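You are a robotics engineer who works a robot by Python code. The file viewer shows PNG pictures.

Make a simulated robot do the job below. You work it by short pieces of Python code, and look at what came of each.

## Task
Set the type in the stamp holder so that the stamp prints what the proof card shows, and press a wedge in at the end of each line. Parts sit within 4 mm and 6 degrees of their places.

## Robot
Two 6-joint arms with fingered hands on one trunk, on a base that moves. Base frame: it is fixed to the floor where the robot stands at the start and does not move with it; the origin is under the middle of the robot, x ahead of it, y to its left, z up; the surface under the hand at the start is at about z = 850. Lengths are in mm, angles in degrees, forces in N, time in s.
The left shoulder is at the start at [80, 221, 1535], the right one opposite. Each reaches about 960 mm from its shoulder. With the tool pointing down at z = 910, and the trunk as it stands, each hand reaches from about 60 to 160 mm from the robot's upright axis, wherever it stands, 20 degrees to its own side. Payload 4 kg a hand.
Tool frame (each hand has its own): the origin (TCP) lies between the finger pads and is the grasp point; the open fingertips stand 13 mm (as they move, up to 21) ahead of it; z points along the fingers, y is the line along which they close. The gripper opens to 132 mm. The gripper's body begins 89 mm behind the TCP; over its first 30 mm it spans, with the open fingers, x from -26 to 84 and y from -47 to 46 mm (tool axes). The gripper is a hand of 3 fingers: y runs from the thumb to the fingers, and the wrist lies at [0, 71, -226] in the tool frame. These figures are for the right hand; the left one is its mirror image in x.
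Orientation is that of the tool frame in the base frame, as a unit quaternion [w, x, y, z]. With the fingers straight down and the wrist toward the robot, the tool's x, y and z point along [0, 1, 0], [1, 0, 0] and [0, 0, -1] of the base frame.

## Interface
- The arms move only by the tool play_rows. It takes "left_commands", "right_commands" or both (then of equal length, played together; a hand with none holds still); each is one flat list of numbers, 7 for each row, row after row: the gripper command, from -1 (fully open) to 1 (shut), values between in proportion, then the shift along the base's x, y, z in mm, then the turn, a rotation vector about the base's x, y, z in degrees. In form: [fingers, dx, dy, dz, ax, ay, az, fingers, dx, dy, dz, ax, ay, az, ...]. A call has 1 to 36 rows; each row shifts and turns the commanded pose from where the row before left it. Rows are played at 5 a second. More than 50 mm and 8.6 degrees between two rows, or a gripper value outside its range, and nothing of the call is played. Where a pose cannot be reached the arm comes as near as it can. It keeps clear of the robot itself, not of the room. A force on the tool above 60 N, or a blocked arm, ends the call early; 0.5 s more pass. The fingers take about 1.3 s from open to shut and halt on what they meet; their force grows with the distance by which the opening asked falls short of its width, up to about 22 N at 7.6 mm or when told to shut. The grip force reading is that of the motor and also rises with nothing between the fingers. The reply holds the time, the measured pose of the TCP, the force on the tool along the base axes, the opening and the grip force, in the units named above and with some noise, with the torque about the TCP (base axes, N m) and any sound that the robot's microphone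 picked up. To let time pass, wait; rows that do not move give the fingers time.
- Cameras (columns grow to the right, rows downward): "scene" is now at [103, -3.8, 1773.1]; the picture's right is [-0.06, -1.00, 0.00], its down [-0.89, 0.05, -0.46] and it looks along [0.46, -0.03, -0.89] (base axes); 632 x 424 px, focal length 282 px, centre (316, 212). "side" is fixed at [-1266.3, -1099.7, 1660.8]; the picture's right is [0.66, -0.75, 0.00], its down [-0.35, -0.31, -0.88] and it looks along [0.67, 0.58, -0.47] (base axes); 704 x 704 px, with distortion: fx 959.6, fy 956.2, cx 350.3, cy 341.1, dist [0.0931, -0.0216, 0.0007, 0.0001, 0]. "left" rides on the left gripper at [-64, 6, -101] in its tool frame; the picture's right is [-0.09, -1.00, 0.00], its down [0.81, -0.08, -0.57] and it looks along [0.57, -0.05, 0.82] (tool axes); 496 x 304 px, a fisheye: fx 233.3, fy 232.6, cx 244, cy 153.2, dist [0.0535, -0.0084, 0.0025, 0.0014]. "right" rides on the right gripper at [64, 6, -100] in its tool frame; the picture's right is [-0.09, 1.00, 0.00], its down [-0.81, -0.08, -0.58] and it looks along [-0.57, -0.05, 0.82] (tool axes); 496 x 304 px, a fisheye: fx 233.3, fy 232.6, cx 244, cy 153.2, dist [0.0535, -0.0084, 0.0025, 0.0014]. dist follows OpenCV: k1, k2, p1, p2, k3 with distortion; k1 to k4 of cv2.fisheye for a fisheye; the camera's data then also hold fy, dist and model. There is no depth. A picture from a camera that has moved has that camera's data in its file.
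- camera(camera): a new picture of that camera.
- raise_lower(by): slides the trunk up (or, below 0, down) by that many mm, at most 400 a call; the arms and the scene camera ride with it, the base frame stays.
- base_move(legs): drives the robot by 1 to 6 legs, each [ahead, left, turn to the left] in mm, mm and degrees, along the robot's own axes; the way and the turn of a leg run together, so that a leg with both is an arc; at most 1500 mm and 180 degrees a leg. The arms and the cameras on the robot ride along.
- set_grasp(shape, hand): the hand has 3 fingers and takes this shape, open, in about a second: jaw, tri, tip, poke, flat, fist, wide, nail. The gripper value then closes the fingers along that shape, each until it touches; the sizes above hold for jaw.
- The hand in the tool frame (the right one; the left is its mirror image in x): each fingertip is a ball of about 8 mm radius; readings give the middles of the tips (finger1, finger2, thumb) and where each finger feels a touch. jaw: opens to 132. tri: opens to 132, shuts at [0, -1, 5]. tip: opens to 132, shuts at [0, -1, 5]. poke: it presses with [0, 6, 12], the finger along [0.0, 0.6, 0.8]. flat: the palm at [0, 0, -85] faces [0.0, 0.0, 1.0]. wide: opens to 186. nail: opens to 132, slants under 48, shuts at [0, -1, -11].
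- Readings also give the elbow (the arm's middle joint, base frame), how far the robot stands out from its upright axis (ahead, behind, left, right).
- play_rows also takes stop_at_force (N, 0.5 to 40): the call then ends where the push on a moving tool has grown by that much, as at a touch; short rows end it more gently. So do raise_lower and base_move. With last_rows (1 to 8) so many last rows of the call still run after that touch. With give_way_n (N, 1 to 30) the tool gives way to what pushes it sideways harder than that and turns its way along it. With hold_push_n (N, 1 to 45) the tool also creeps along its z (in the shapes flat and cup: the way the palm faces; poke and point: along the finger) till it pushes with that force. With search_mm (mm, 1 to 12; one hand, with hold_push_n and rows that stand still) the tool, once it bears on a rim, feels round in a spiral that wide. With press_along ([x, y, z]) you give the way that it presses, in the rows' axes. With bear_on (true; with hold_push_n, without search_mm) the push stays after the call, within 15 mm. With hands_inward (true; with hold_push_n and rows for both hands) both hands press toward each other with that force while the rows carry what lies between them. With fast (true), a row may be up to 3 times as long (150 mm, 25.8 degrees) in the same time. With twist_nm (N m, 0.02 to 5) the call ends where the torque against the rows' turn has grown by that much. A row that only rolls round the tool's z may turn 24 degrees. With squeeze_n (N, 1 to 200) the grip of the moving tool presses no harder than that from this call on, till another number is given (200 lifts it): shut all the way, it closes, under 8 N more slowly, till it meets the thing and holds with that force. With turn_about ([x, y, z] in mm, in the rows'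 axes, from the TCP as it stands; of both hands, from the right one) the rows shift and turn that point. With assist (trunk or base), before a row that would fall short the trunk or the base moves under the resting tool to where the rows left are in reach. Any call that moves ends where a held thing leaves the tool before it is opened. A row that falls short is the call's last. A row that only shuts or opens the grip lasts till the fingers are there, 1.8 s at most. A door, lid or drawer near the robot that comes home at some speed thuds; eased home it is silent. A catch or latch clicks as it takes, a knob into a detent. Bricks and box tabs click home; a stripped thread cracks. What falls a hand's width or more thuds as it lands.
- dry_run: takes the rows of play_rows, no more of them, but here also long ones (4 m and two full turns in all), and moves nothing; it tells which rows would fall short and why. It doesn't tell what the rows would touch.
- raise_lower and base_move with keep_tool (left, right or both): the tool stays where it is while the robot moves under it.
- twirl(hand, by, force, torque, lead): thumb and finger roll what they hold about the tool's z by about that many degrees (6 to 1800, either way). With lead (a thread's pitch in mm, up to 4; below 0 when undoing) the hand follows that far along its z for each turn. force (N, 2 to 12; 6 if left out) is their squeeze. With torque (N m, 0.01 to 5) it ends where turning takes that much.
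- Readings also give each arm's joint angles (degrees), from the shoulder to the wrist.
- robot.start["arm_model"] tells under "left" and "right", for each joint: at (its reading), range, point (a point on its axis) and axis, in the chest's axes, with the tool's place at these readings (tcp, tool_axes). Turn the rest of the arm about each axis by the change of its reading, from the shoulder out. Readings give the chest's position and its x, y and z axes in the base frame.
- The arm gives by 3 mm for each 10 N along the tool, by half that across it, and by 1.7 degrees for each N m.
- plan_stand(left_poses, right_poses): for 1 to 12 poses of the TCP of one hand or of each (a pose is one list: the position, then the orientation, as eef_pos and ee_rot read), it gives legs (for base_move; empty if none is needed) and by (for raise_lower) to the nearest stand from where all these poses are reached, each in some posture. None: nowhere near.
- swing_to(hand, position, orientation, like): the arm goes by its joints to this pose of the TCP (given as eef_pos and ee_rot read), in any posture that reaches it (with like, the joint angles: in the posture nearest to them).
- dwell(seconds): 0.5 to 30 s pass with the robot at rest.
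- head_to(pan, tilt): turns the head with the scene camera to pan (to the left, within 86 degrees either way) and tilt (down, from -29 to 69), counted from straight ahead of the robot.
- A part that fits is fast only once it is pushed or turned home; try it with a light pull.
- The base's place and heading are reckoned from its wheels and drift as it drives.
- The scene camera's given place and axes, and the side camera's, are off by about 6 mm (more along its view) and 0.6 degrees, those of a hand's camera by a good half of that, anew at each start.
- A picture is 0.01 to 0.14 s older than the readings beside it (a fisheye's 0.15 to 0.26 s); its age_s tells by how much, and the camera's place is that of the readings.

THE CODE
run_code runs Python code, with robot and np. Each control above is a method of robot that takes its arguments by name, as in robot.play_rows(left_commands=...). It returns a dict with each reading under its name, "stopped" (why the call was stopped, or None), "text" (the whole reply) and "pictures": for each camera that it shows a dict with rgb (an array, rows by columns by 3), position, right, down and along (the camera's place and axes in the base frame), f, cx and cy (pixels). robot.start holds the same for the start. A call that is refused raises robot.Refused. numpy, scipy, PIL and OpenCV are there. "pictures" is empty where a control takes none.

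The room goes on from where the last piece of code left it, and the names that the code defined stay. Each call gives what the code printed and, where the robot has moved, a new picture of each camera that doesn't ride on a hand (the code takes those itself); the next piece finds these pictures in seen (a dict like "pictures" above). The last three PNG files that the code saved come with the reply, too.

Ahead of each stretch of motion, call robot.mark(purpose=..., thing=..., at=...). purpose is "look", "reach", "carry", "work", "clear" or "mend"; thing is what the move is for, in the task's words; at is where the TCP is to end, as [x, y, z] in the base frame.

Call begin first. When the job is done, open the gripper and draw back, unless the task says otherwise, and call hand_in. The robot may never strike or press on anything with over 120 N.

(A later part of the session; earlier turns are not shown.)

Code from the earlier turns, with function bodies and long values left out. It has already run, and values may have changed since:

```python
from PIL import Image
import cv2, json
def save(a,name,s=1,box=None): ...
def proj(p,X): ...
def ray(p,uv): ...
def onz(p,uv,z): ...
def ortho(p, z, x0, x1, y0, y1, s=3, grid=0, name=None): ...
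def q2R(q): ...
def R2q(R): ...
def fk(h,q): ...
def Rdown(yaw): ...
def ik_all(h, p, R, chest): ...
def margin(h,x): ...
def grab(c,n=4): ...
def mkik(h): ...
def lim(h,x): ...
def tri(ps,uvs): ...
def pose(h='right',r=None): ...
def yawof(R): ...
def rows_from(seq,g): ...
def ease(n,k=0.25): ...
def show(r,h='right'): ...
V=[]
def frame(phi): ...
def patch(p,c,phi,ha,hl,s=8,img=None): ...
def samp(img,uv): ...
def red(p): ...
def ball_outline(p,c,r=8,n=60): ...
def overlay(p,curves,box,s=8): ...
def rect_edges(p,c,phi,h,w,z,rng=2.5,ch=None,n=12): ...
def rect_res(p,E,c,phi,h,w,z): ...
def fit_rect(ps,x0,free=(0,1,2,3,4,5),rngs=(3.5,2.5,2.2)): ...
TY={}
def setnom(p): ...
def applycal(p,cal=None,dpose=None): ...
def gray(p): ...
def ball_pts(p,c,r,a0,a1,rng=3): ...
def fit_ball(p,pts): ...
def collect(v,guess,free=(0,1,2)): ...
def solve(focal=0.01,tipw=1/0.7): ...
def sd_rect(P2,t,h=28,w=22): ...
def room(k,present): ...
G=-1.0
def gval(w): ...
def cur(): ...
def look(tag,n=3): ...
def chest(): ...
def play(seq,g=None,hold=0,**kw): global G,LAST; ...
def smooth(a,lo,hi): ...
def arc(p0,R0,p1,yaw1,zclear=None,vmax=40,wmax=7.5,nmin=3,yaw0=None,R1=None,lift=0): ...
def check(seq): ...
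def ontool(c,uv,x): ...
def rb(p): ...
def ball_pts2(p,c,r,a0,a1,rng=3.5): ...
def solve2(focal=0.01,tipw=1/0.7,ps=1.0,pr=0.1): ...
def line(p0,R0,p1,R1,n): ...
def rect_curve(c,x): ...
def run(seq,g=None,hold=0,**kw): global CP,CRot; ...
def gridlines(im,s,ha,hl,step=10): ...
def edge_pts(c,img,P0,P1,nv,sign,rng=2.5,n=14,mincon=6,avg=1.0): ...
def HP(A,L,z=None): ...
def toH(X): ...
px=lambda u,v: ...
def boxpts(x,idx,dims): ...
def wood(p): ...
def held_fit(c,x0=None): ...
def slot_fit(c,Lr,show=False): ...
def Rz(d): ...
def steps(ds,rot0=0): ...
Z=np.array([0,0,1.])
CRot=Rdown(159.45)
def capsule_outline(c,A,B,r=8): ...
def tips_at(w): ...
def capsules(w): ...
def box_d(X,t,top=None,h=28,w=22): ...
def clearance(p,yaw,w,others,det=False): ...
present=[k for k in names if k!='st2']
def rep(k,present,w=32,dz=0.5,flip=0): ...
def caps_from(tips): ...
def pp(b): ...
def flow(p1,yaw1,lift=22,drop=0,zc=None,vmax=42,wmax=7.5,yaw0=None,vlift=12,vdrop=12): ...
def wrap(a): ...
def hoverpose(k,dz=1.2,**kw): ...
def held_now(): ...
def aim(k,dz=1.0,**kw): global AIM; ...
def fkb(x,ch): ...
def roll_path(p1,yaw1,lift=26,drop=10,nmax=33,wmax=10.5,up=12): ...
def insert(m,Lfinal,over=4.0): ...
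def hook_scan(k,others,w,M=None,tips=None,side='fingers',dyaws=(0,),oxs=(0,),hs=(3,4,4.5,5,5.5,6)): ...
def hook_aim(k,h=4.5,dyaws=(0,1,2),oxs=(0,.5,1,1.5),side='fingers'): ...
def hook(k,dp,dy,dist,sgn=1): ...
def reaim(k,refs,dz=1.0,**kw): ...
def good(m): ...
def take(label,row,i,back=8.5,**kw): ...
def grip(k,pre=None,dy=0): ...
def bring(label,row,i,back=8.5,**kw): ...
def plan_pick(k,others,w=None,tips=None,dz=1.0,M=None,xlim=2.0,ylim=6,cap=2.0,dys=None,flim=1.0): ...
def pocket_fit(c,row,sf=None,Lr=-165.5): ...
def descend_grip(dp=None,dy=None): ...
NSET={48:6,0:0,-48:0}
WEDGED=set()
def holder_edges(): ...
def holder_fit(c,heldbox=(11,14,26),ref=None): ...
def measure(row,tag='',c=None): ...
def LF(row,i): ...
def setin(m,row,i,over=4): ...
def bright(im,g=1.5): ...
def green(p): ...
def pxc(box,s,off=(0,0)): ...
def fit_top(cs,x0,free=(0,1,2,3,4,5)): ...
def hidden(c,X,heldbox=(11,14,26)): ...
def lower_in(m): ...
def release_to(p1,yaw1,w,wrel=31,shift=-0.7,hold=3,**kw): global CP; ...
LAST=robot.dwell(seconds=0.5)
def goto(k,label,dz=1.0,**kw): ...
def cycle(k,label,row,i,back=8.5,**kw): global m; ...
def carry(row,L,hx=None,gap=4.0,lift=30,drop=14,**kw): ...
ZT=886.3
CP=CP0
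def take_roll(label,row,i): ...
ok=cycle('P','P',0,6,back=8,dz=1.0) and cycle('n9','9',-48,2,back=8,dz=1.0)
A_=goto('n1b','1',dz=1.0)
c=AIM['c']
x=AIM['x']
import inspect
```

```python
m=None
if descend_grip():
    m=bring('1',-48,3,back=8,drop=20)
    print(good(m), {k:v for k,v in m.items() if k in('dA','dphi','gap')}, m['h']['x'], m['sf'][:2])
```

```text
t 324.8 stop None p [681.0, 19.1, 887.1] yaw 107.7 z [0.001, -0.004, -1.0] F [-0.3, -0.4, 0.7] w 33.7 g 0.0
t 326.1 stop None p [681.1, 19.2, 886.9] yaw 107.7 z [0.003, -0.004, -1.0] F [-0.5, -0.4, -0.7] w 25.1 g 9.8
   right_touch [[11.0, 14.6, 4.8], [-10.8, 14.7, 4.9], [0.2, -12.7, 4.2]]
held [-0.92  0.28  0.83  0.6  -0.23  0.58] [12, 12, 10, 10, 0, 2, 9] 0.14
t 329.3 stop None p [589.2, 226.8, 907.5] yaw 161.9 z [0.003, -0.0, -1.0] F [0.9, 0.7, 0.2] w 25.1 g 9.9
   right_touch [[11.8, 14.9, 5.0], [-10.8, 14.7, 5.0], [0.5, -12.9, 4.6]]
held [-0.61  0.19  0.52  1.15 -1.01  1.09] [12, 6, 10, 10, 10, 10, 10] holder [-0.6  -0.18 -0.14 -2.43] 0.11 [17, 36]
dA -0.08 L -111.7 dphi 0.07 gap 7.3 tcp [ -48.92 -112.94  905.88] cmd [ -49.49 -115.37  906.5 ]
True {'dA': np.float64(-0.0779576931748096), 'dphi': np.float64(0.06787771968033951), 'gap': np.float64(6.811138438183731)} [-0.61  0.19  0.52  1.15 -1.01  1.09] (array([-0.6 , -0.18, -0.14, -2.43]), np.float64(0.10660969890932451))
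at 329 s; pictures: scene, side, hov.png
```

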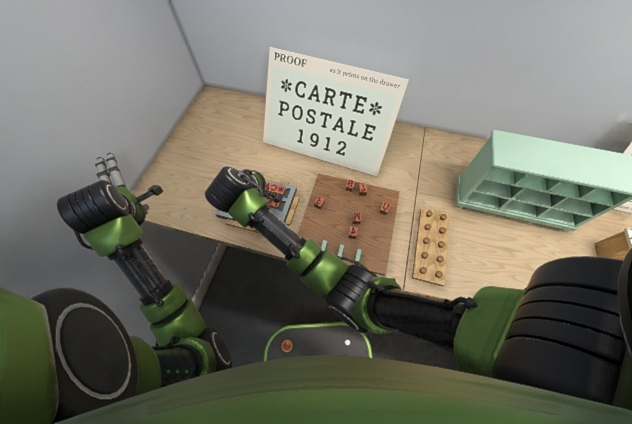

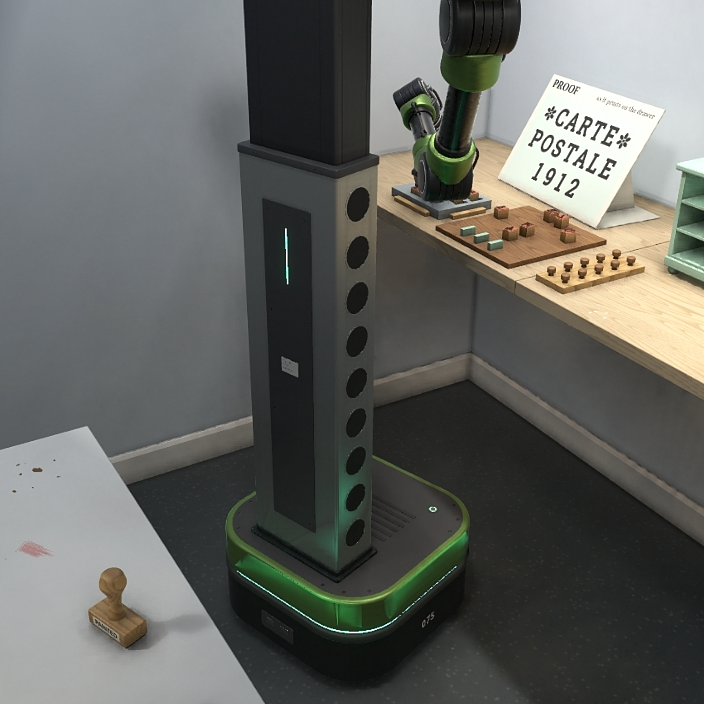

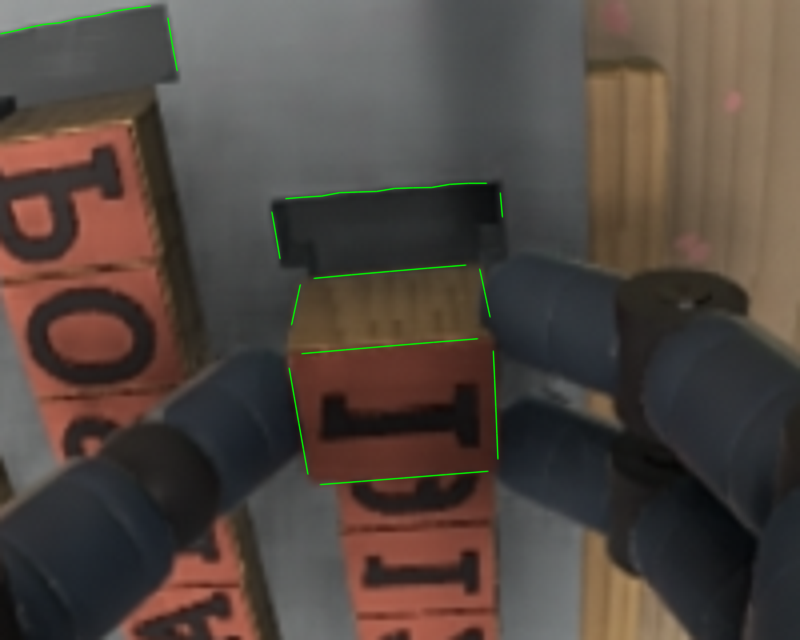

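```python
print(setin(m,-48,3), NSET)
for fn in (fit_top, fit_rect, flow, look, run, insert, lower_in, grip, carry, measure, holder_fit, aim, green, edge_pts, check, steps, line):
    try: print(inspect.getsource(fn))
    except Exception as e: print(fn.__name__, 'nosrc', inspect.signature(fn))
```

```text
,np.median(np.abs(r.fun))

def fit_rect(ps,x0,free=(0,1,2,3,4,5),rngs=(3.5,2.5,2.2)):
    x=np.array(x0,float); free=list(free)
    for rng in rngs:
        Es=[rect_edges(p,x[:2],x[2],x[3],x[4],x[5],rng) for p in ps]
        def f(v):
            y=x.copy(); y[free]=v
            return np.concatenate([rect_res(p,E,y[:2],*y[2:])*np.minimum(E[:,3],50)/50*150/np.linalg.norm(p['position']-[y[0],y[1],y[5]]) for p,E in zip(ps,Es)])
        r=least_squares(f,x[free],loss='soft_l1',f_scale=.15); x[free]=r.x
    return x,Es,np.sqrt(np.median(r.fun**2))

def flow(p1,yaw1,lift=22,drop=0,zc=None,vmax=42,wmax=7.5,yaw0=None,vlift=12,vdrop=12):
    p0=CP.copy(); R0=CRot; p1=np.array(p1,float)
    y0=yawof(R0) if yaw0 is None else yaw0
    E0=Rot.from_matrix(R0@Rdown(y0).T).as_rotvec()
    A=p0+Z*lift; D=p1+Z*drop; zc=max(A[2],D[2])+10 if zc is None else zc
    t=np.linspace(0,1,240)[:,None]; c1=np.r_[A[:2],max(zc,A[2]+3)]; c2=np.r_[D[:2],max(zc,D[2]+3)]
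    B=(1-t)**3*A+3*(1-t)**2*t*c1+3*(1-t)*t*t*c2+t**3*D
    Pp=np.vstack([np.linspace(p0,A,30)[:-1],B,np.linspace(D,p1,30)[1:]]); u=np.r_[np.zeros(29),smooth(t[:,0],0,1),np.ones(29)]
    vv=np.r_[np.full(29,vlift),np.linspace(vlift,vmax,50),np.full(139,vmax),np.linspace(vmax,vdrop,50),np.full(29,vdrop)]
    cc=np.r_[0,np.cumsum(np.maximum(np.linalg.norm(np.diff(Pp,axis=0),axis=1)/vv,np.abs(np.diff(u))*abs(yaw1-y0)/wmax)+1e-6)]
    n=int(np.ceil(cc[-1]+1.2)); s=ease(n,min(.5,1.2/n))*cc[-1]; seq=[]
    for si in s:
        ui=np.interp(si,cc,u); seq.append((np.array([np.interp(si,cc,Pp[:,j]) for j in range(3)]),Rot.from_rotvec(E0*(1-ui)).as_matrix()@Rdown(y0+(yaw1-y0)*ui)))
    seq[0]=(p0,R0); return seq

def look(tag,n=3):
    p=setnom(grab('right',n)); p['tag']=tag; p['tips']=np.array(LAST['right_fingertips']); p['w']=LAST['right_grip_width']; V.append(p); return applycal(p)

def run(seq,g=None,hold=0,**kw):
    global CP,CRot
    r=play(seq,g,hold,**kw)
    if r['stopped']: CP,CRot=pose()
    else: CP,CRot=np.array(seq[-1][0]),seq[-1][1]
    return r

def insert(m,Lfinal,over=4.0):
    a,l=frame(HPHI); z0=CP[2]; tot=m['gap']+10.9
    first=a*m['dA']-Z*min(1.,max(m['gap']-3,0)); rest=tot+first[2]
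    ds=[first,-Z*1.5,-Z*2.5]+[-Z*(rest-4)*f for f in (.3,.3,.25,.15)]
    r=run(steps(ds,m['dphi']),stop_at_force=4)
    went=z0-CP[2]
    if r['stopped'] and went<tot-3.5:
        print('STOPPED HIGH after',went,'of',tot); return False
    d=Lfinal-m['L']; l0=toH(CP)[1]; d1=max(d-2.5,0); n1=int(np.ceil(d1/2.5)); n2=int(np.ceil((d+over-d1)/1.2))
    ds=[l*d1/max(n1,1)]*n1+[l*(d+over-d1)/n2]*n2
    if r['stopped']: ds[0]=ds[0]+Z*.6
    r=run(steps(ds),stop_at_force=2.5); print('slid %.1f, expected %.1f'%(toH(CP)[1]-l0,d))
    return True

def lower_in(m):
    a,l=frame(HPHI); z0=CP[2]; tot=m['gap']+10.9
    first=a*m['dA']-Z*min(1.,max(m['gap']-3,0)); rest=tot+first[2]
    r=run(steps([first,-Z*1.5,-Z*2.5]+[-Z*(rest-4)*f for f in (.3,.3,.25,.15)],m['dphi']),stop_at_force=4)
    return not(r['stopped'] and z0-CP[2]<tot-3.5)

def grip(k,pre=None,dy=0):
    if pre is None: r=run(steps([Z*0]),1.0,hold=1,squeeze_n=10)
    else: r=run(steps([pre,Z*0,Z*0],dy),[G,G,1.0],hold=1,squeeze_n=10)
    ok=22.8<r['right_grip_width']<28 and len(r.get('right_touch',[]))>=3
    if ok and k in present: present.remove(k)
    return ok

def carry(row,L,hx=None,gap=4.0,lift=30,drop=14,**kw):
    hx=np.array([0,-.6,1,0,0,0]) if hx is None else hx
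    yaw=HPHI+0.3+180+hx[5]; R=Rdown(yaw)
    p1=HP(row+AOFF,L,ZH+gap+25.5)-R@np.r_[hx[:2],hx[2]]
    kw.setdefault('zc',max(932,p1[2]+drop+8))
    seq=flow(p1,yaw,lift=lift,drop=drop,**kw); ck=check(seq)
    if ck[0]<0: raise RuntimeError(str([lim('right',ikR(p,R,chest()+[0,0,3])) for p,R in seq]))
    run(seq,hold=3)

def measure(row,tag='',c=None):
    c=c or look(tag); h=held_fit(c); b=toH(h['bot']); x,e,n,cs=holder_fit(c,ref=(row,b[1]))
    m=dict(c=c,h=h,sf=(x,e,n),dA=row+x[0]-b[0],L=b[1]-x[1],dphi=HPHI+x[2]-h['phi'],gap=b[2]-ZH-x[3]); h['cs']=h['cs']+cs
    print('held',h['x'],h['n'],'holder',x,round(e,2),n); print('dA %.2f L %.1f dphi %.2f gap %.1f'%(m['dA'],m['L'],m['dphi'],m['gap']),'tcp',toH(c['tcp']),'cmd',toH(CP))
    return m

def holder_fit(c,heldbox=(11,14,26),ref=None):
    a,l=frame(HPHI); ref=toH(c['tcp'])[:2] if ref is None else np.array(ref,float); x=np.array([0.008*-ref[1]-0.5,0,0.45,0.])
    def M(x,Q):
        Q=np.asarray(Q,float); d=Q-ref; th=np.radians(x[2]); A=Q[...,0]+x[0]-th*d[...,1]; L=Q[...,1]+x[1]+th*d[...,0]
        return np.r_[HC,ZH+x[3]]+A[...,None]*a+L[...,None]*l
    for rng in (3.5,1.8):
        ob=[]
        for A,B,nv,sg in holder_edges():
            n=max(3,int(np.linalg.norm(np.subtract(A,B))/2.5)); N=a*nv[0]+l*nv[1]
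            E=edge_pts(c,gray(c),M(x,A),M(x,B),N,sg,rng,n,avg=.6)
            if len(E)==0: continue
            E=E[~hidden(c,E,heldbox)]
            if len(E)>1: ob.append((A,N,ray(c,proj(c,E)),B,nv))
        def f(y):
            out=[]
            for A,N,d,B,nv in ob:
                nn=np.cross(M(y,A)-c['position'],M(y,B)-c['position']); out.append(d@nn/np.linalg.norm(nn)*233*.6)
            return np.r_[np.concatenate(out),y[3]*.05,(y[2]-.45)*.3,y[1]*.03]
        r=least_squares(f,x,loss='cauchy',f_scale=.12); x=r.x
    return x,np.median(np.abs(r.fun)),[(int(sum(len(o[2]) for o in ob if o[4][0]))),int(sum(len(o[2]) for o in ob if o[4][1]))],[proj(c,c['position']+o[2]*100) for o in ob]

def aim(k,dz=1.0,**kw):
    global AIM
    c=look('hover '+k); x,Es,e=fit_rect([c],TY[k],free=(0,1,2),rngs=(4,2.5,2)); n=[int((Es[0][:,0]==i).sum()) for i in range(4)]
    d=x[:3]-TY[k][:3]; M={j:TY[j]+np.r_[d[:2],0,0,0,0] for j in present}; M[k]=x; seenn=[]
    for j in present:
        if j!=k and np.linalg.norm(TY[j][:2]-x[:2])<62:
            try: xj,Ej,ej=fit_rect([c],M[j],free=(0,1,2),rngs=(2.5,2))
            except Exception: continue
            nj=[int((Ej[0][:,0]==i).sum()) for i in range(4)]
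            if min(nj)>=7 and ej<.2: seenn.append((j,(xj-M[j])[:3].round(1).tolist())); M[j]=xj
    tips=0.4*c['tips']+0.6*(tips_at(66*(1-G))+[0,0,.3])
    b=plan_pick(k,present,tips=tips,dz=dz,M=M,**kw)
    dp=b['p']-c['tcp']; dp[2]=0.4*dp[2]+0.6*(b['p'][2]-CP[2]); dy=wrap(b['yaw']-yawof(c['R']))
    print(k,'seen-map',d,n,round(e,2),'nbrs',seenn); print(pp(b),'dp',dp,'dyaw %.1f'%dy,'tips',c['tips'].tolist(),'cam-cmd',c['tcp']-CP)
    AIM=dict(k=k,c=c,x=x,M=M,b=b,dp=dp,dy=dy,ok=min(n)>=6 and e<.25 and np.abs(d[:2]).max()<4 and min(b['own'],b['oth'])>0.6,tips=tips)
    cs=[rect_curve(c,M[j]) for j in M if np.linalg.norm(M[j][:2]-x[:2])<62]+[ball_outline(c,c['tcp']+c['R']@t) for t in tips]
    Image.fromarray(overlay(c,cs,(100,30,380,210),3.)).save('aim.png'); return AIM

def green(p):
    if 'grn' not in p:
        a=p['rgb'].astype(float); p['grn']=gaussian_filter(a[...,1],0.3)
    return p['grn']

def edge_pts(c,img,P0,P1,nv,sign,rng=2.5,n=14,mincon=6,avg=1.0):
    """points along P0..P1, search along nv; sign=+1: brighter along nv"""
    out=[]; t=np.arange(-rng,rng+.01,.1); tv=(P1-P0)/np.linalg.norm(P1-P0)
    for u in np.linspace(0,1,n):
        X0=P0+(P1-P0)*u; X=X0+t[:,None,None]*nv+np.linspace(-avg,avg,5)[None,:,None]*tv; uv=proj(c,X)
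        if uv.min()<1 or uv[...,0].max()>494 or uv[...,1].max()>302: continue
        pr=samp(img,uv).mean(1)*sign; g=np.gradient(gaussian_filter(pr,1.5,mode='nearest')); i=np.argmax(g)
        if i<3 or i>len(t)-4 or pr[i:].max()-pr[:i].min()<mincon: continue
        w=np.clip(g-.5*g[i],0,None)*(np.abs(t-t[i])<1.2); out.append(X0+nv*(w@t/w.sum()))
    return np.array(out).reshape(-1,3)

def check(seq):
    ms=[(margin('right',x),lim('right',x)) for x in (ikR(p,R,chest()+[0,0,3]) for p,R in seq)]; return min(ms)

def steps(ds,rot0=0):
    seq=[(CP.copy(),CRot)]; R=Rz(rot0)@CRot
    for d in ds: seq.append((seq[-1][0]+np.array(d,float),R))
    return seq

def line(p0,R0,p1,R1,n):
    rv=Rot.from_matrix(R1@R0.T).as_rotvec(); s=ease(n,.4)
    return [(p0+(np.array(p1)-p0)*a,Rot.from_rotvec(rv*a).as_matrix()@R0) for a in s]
at 333 s; pictures: scene, side, set.png
```

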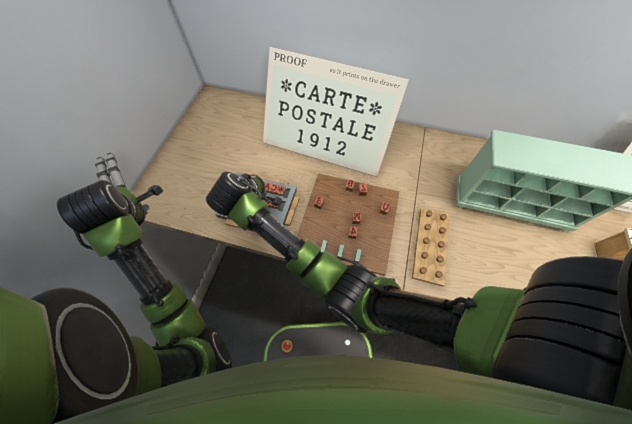

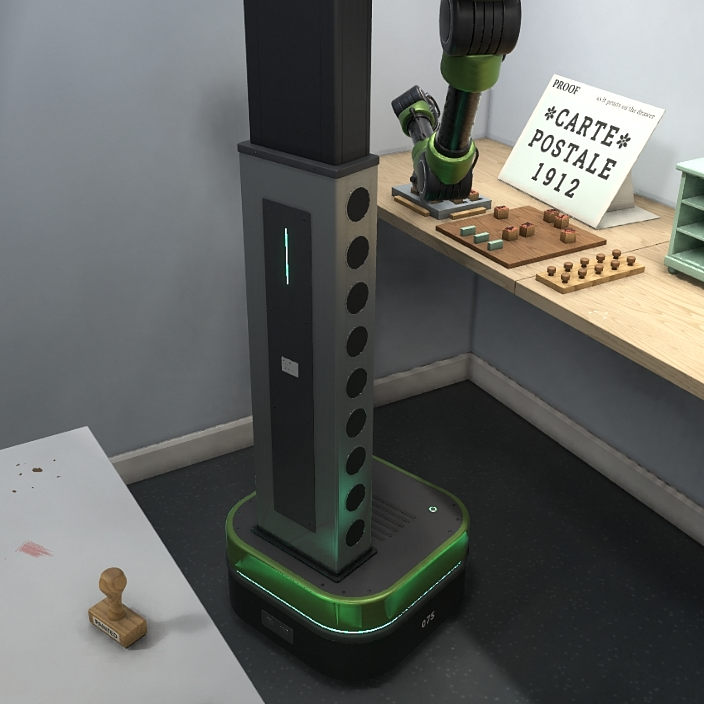

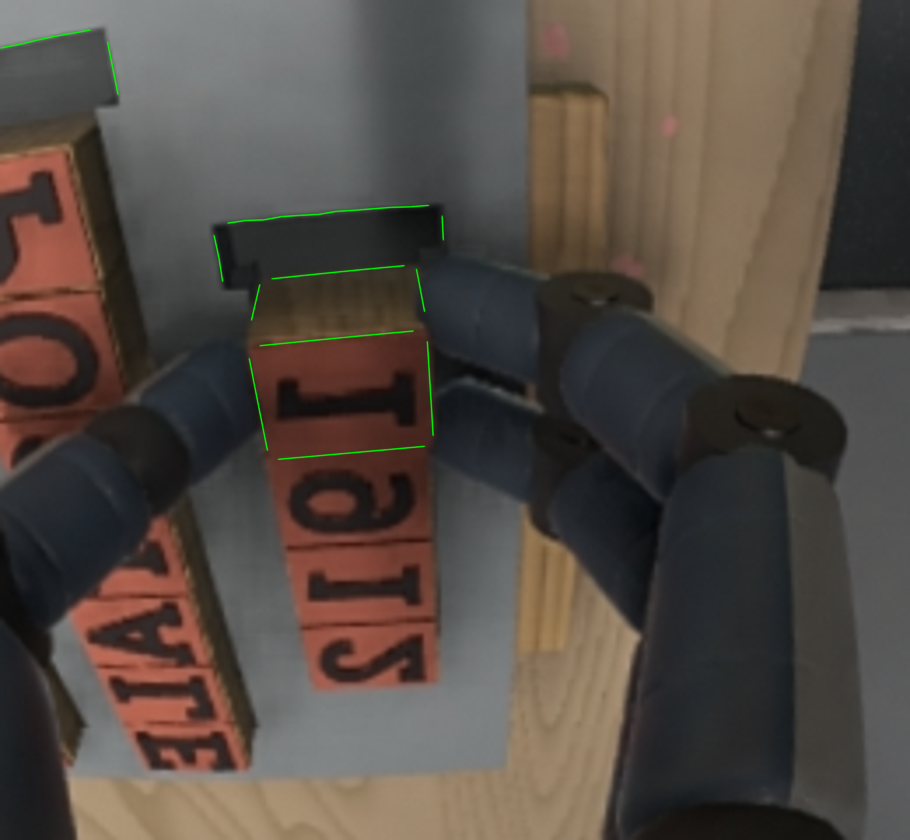

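```python
print(NSET, CP, toH(CP), yawof(CRot), LAST['right_grip_width'])
print(len(V))
# which earlier hand pictures show the wedges
W0=np.array([[480.3,48.7,879.7],[463,-2,879.7],[446,-52,879.7]])
for i,c in enumerate(V):
    try: uv=proj(c,W0)
    except Exception as e: continue
    d=np.linalg.norm(W0-c['position'],axis=1)
    vis=(uv[:,0]>10)&(uv[:,0]<486)&(uv[:,1]>10)&(uv[:,1]<294)&(((W0-c['position'])@c['along'])>0)
    if vis.any() and d[vis].min()<230: print(i,c['tag'],vis.astype(int),d.round(0),uv[0].round(0),c['position'].round(0))
```

```text
{48: 7, 0: 7, -48: 4} [591.  230.8 888.1] [ -48.57 -109.41  888.1 ] 161.86100221508377 25.4
92
2 hover st2 [1 0 0] [156. 153. 166.] [321.  56.] [ 506.   -0. 1026.]
3 hover st2 b [1 0 0] [157. 153. 166.] [321.  56.] [ 506.   -0. 1026.]
4 hover st2 b [1 0 0] [157. 153. 166.] [321.  56.] [ 506.   -0. 1026.]
5 at st2 [1 0 0] [123. 116. 131.] [347.  78.] [505.  -5. 987.]
6 grip st2 [1 0 0] [121. 114. 130.] [350.  79.] [506.  -6. 985.]
11 hover E1 [1 1 0] [227. 212. 210.] [452. 137.] [ 608.  -87. 1009.]
12 held [1 0 0] [220. 204. 202.] [462. 164.] [612. -92. 987.]
15 hover T1 [1 1 0] [178. 171. 180.] [412. 100.] [ 571.  -35. 1008.]
16 held [1 1 0] [164. 156. 166.] [431. 116.] [572. -35. 987.]
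19 hover R [1 1 1] [203. 216. 241.] [338. 198.] [ 636.   24. 1007.]
20 held [1 1 1] [194. 209. 235.] [337. 223.] [640.  25. 987.]
30 hover C [1 1 1] [145. 168. 202.] [171. 110.] [ 437.  106. 1006.]
31 held [1 1 1] [130. 154. 190.] [171. 128.] [433. 103. 988.]
34 hover st1 [1 0 0] [207. 211. 228.] [485.  12.] [ 630.  -13. 1008.]
49 hover L [1 1 0] [211. 206. 214.] [462.  94.] [ 617.  -48. 1008.]
50 held [1 0 0] [201. 195. 203.] [480. 110.] [618. -50. 988.]
57 hover T2 [1 1 0] [194. 175. 171.] [400. 143.] [ 554.  -74. 1011.]
58 held [1 1 0] [179. 158. 153.] [414. 163.] [553. -75. 987.]
61 hover O [1 1 1] [250. 225. 212.] [427. 184.] [ 594. -132. 1009.]
62 held [1 1 0] [237. 211. 196.] [439. 197.] [ 587. -133.  989.]
65 hover n2 [1 1 0] [160. 139. 138.] [324. 144.] [ 500.  -47. 1006.]
66 held [1 1 0] [148. 124. 121.] [335. 165.] [500. -51. 987.]
69 hover n1b [1 1 1] [247. 204. 166.] [271. 247.] [ 425. -154. 1010.]
70 hover n1b [1 1 1] [244. 199. 159.] [262. 263.] [ 411. -155.  995.]
71 held [1 1 1] [238. 192. 152.] [274. 266.] [ 414. -152.  989.]
76 hover n1a [1 1 1] [276. 246. 225.] [235. 266.] [ 586. -172. 1007.]
77 held [1 1 1] [269. 237. 215.] [233. 280.] [ 585. -173.  990.]
80 hover P [1 1 1] [266. 234. 212.] [427. 201.] [ 570. -166. 1007.]
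81 held [1 1 1] [261. 228. 205.] [436. 215.] [ 572. -170.  989.]
84 hover n9 [1 1 1] [264. 221. 184.] [315. 249.] [ 468. -181. 1009.]
85 held [1 1 1] [253. 208. 169.] [320. 266.] [ 468. -180.  987.]
at 333 s; pictures: none, as the robot has not moved
```

```python
def cropat(c,X,hw=45,hh=32,s=5):
    uv=proj(c,np.array(X,float)); u,v=uv
    M=np.array([[s,0,-s*(u-hw)],[0,s,-s*(v-hh)]],float)
    return cv2.warpAffine(c['rgb'],M,(int(2*hw*s),int(2*hh*s)),flags=cv2.INTER_CUBIC)
ims=[cropat(V[i],W0[j]-[0,0,8]) for i,j in ((31,0),(31,1),(6,0),(66,0),(66,1),(58,1),(20,0),(20,1),(71,2))]
Image.fromarray(np.vstack([np.hstack(ims[k:k+3]) for k in (0,3,6)])).save('w.png')
sd=grab('side',6)
Image.fromarray(sd['rgb'][205:275,440:530]).resize((1170,910),Image.BICUBIC).save('ws.png')
```

```text
at 333 s; pictures: w.png, ws.png
```

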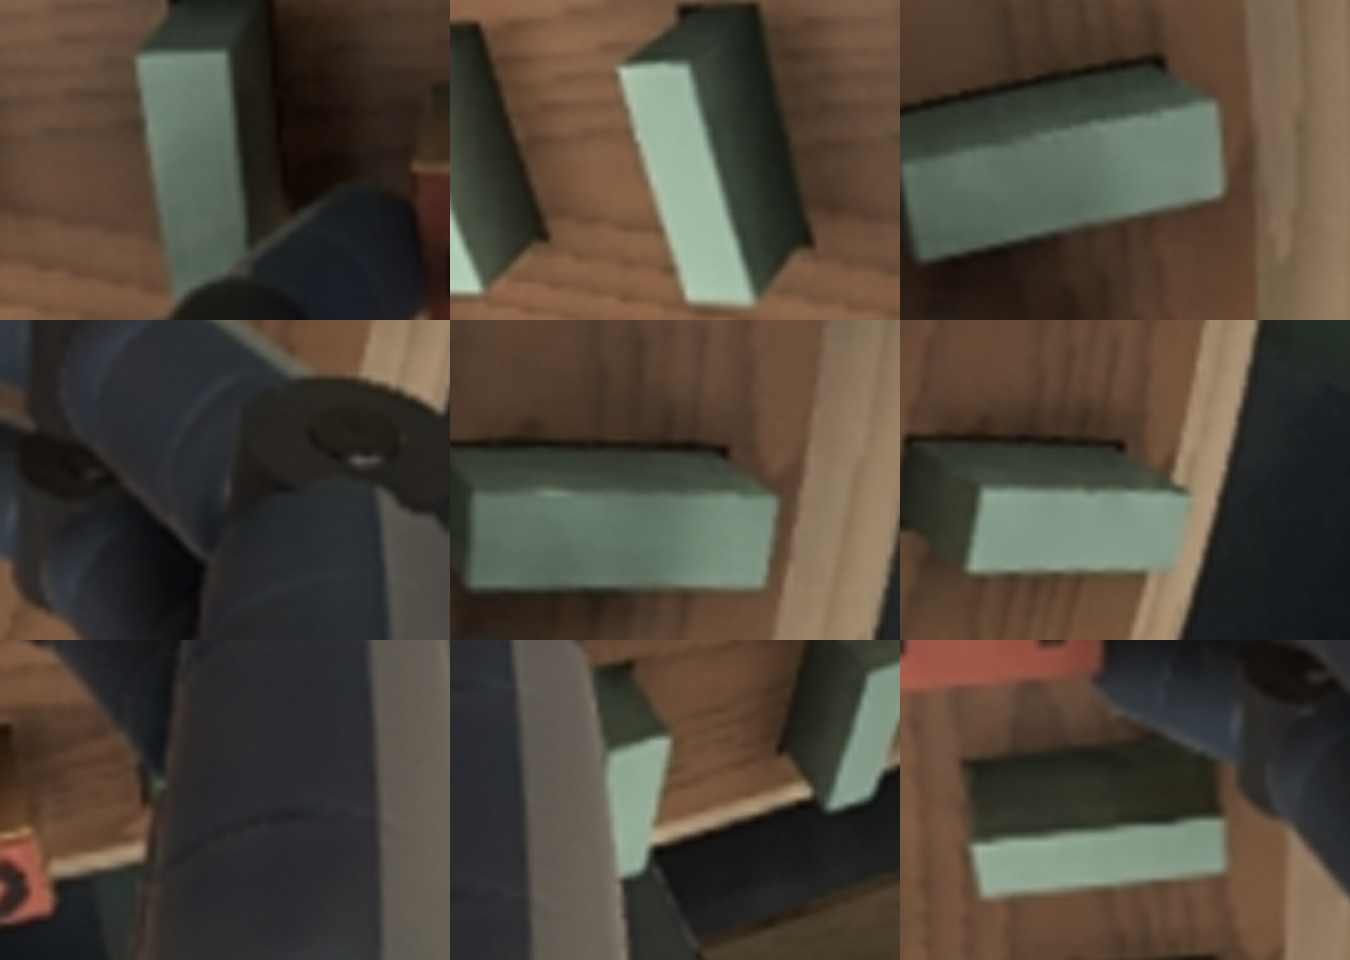

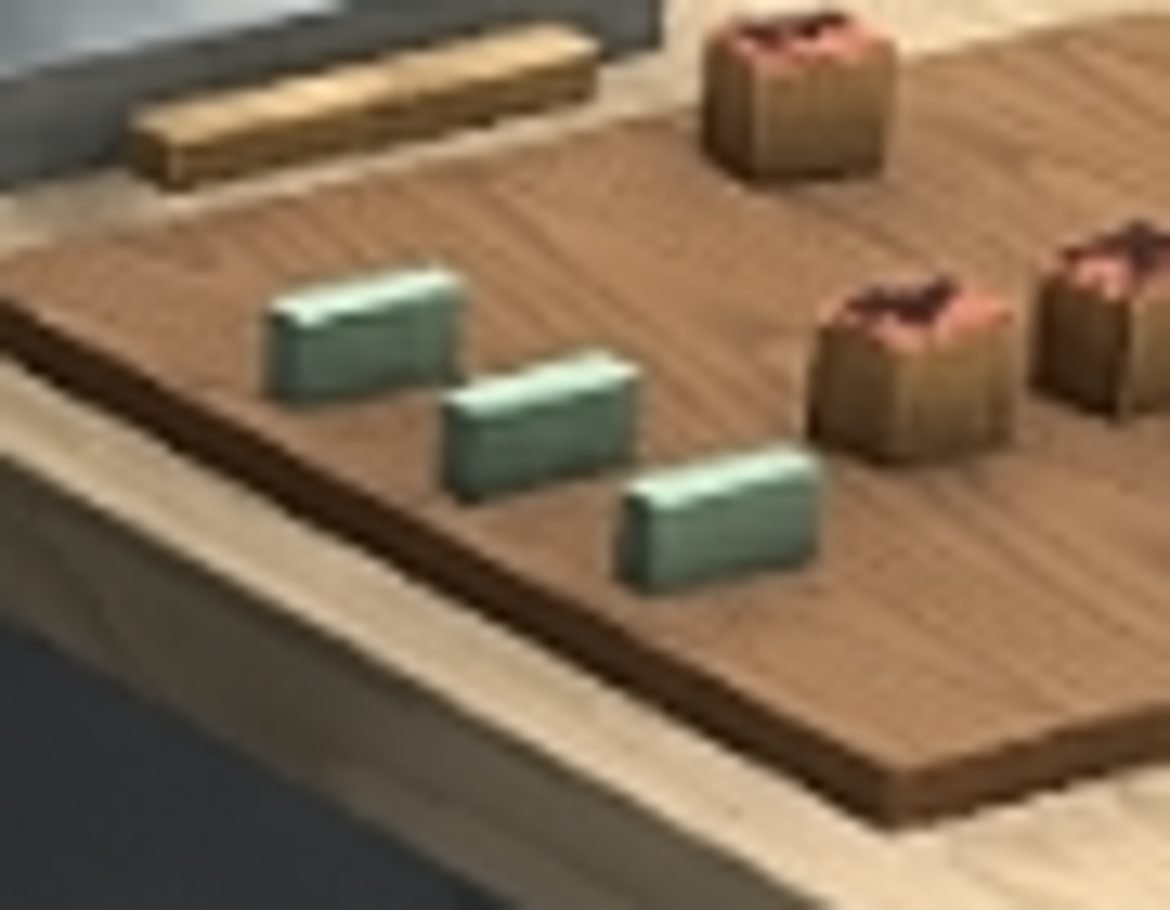

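```python
WD={}
for j,idx in ((0,(31,30,6,2,58,16)),(1,(31,30,66,65,58,57)),(2,(71,70,69,85,84))):
    out=[]
    for i in idx:
        try:
            x,n,e=fit_top([V[i]],[W0[j][0],W0[j][1],-18.7,35.5,11,879.7],free=(0,1,2)); print(j,i,x[:3],n,round(e,2))
            if min(n[0])>=5 and e<.2: out.append(x)
        except Exception as ex: print(j,i,'fail',ex)
    if out: WD[j]=np.median(out,axis=0)
print(WD)
print({k:TY[k][:3].round(1).tolist() for k in present})
```

```text
0 31 [480.97  47.61 -16.94] [[0, 12, 9, 10]] 0.23
0 30 [482.12  46.87 -17.41] [[10, 12, 11, 11]] 0.33
0 6 [390.47  77.64 -19.09] [[0, 0, 0, 0]] nan
0 2 [137.22 166.02 -18.54] [[0, 0, 0, 0]] nan
0 58 [462.71  53.17 -19.12] [[3, 0, 0, 9]] 0.14
0 16 [405.87  75.85 -20.35] [[0, 0, 0, 0]] nan
1 31 [463.02  -2.01 -18.71] [[0, 1, 0, 0]] 0.0
1 30 [465.2    9.14  -3.32] [[5, 3, 3, 0]] 0.12
1 66 [463.08  -1.65 -19.33] [[1, 0, 0, 7]] 0.06
1 65 [468.76  -1.63 -18.38] [[11, 0, 0, 10]] 0.03
1 58 [454.9    0.47 -20.64] [[0, 0, 0, 0]] nan
1 57 [465.66  -2.33 -18.49] [[0, 12, 0, 5]] 0.1
2 71 [449.43 -50.44 -18.55] [[12, 0, 11, 11]] 0.22
2 70 [447.8  -52.16 -18.14] [[12, 0, 11, 11]] 0.25
2 69 [445.92 -48.86 -17.51] [[0, 12, 10, 8]] 0.13
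2 85 [443.24 -52.58 -15.76] [[12, 0, 1, 0]] 0.05
2 84 [446.67 -50.01 -18.65] [[0, 0, 0, 0]] nan
{}
{'B': [680.0, -48.7, -21.8], 's7': [662.6, -87.1, -5.2], 'U': [593.0, -145.2, -28.2], 'F': [624.2, 53.2, -31.0], 'M': [566.2, -54.1, -9.8], 'n4': [518.1, -38.7, -15.1]}
at 333 s; pictures: none, as the robot has not moved
```

```python
WD={0:np.array([481.0,47.6,-18.3,35.5,11,879.7]),1:np.array([465.0,-2.0,-18.6,35.5,11,879.7]),2:np.array([448.0,-51.0,-18.4,35.5,11,879.7])}
WOFF=13.8; WC=np.array([-5.7,-1.0,0])
def wpose(x,z):
    yaw=x[2]+180+WOFF; p=np.r_[x[:2],z]-Rdown(yaw)@WC; return p,yaw
p1,y1=wpose(WD[0],901)
print(p1,y1,check(flow(p1,y1,lift=22,drop=12,zc=928)))
robot.mark(purpose='reach',thing='wedge for line 1',at=[float(p1[0]),float(p1[1]),881.0])
release_to(p1,y1,46,lift=22,drop=12,zc=928)
c=look('hover w0')
x,n,e=fit_top([c],WD[0],free=(0,1,2)); print(x,n,e,c['tips'],c['tcp']-CP)
def rc(c,x,dz=0):
    a,l=frame(x[2]); C=np.r_[x[:2],x[5]+dz]; P=[C+a*sa*x[3]/2+l*sl*x[4]/2 for sa,sl in((1,1),(1,-1),(-1,-1),(-1,1),(1,1))]
    return proj(c,np.vstack([np.linspace(A,B,6) for A,B in zip(P[:-1],P[1:])]))
Image.fromarray(overlay(c,[rc(c,x),rc(c,x,-17.7)]+[ball_outline(c,c['tcp']+c['R']@t) for t in c['tips']],(110,40,370,220),4)).save('aim.png')
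```

```text
[479.56  42.   901.  ] 175.5 (np.float64(19.938467765800056), 'J4:20')
t 336.9 stop None p [478.7, 40.3, 901.7] yaw 175.5 z [0.003, -0.006, -1.0] F [-0.4, 0.1, 0.2] w 45.2 g 0.0
[480.04  49.47 -18.78  35.5   11.   879.7 ] [[12, 12, 12, 12]] 0.10026263542298386 [[ 12.3  30.2   4.9]
 [-12.2  30.6   4.9]
 [  0.  -31.5   3.6]] [-0.8   1.46  0.49]
at 337 s; pictures: scene, side, aim.png
```

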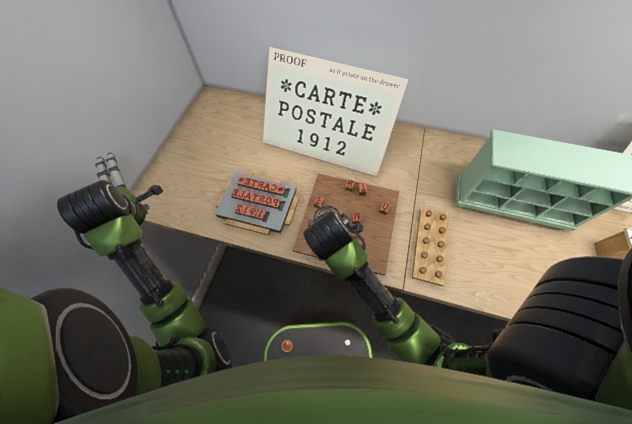

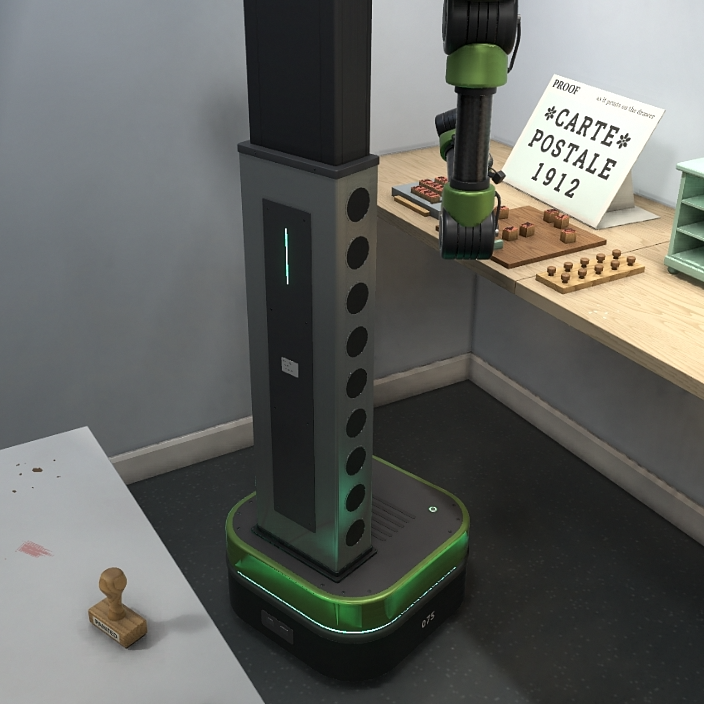

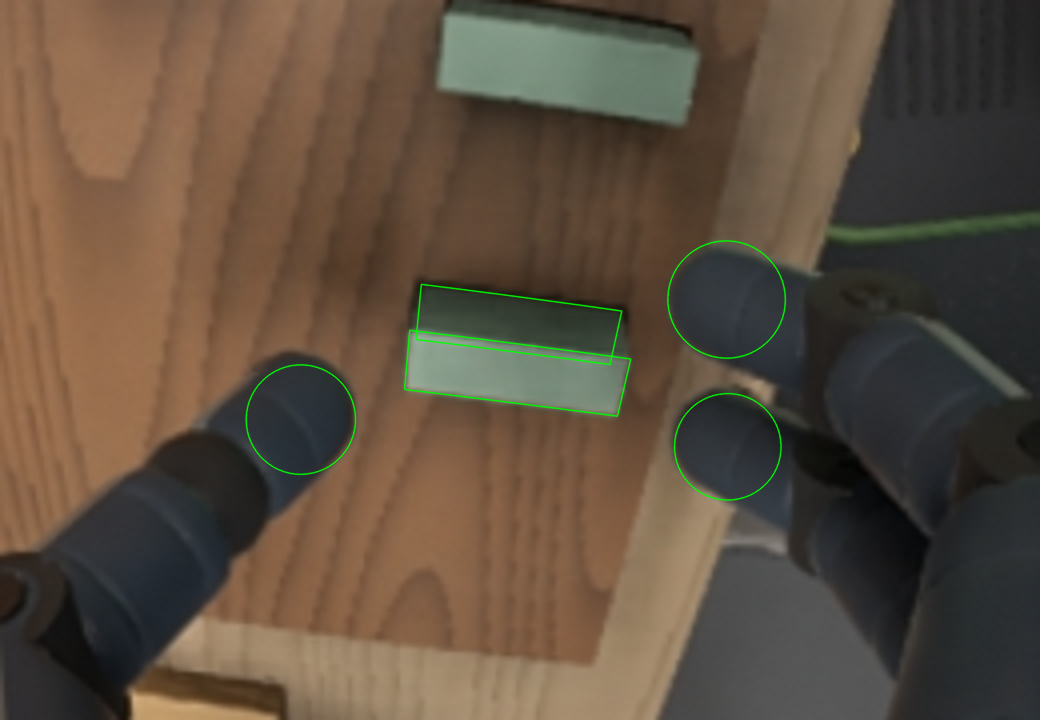

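```python
print(fit_top([c],x,free=(0,1,2,5)), fit_top([c],x,free=(0,1,2,3,4)))
x1,n1,e1=fit_top([c],WD[1],free=(0,1,2)); print('w1',x1,n1,e1)
WD[0]=x
WOFF=14.0; WC=np.array([-5.95,-0.5,0])
def waim(c,x,zg):
    p,yaw=wpose(x,zg); dp=p-c['tcp']; dp[2]=0.5*dp[2]+0.5*(zg-CP[2]); dy=wrap(yaw-yawof(c['R'])); print('dp',dp,'dy',dy); return dp,dy
def wdescend(dp,dy):
    lat=np.r_[dp[:2],0]; h=-dp[2]; seq=[(CP,CRot)]; p=CP+lat-Z*2; h-=2; R=Rz(dy)@CRot; seq.append((p,R))
    for f in (.33,.33,.22,.12): p=p-Z*h*f; seq.append((p,R))
    r=run(seq,stop_at_force=4); return not r['stopped']
dp,dy=waim(c,x,880.3)
if wdescend(dp,dy):
    r=run(steps([Z*0]),gval(28),hold=2,squeeze_n=10)
    c=look('grip w0'); print(c['tips'], c['tcp']-CP)
    x,n,e=fit_top([c],WD[0],free=(0,1,2)); print(x,n,e, 'in tool',(np.r_[x[:2],x[5]]-c['tcp'])@c['R'])
    Image.fromarray(overlay(c,[rc(c,x)]+[ball_outline(c,c['tcp']+c['R']@t) for t in c['tips']],(150,70,350,200),5)).save('aim.png')
```

```text
(array([480.17,  50.  , -18.72,  35.5 ,  11.  , 878.74]), [[12, 12, 12, 12]], np.float64(0.08376019349184771)) (array([480.05,  49.47, -18.71,  35.23,  10.94, 879.7 ]), [[12, 12, 12, 12]], np.float64(0.08398331374357859))
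w1 [463.12   0.41 -18.81  35.5   11.   879.7 ] [[12, 12, 0, 12]] 0.09331131609795751
dp [  0.29   0.13 -20.95] dy -0.3235241293344302
t 338.8 stop None p [478.9, 41.4, 880.2] yaw 175.5 z [0.003, -0.006, -1.0] F [-0.3, -0.1, -0.4] w 45.2 g 0.0
t 340.6 stop None p [478.9, 41.3, 880.5] yaw 175.5 z [0.003, -0.006, -1.0] F [0.3, 0.1, 1.0] w 29.5 g 5.5
   right_touch [None, [-9.7, 18.8, 6.4], [-1.8, -15.0, 4.4]]
[[ 11.7  19.3   4.3]
 [-11.9  24.7   7.2]
 [  0.5 -22.2   4. ]] [-1.32  0.41  1.11]
[478.38  49.06 -18.14  35.5   11.   879.7 ] [[2, 12, 12, 12]] 0.1528160313510054 in tool [-6.49  0.66  1.44]
at 341 s; pictures: scene, side, aim.png
```

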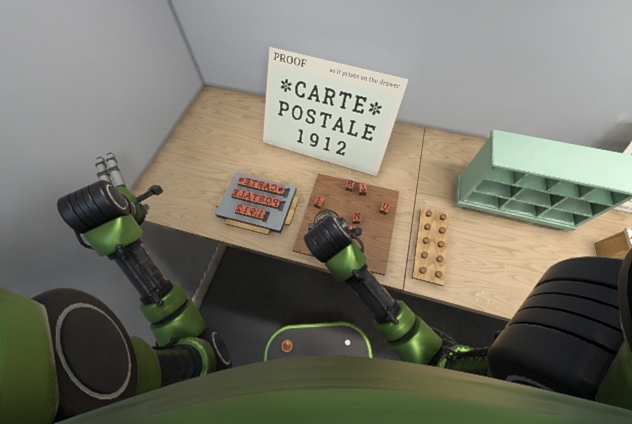

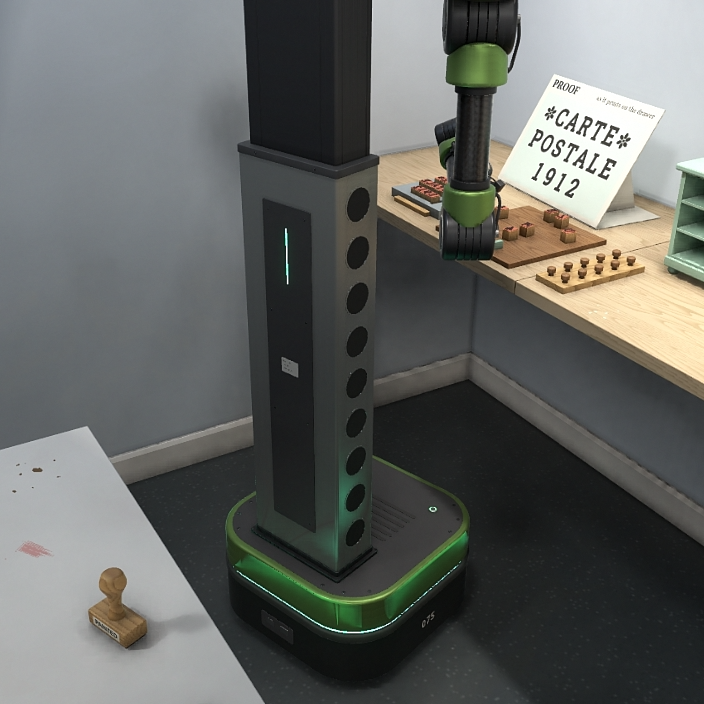

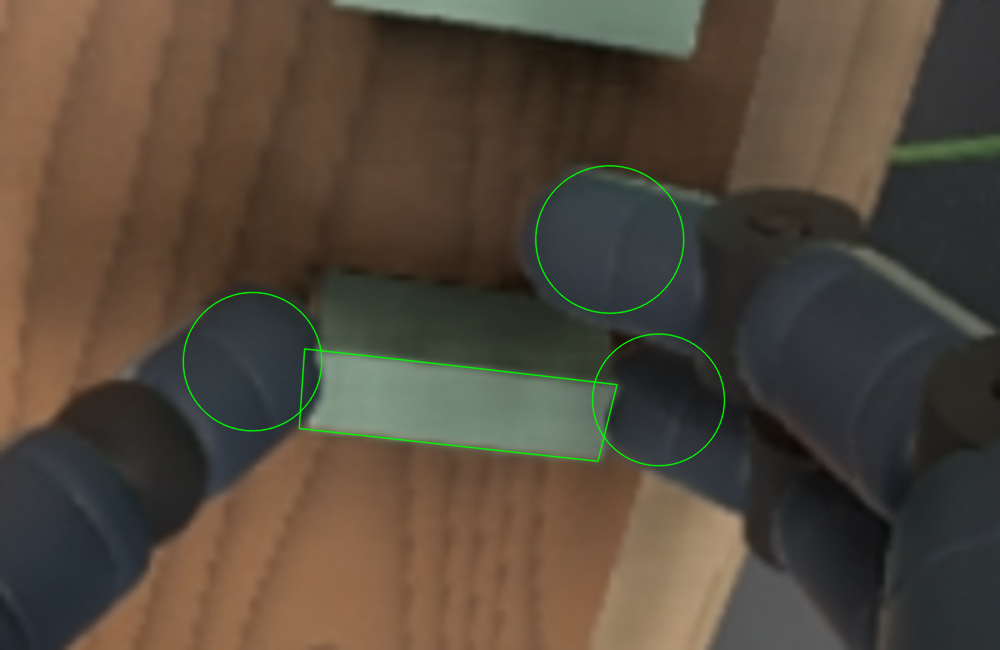

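```python
robot.mark(purpose='carry',thing='wedge to the end of line 2',at=HP(0,-160.75,895).tolist())
r=run(steps([Z*3,Z*5,Z*8,Z*8,Z*4]),hold=3,stop_at_force=8)
c=look('held w0'); print(c['tips'])
x0=x.copy(); x0[5]=c['tcp'][2]-1.8; x0[:2]=(c['tcp']+c['R']@[-6.3,0.7,1.8])[:2]
x,n,e=fit_top([c],x0,free=(0,1,2)); print(x,n,e, 'in tool',(np.r_[x[:2],x[5]]-c['tcp'])@c['R'])
cw=c
Image.fromarray(overlay(c,[],(170,80,320,190),7)).save('held.png')
Image.fromarray(grab('side',6)['rgb'][190:275,420:530]).resize((1100,850),Image.BICUBIC).save('ws.png')
```

```text
t 342.6 stop None p [480.4, 41.5, 908.3] yaw 175.5 z [0.001, -0.004, -1.0] F [-0.8, 0.2, 0.1] w 29.5 g 4.4
   right_touch [None, [-10.1, 19.3, 5.0], [-1.8, -16.0, 3.8]]
[[ 12.5  20.    2.8]
 [-12.3  24.5   5.2]
 [  0.  -23.2   4.3]]
[479.12  48.   -18.91  35.5   11.   907.7 ] [[12, 10, 12, 12]] 0.25001912558533146 in tool [-6.58  1.04  1.77]
at 343 s; pictures: scene, side, held.png, ws.png
```

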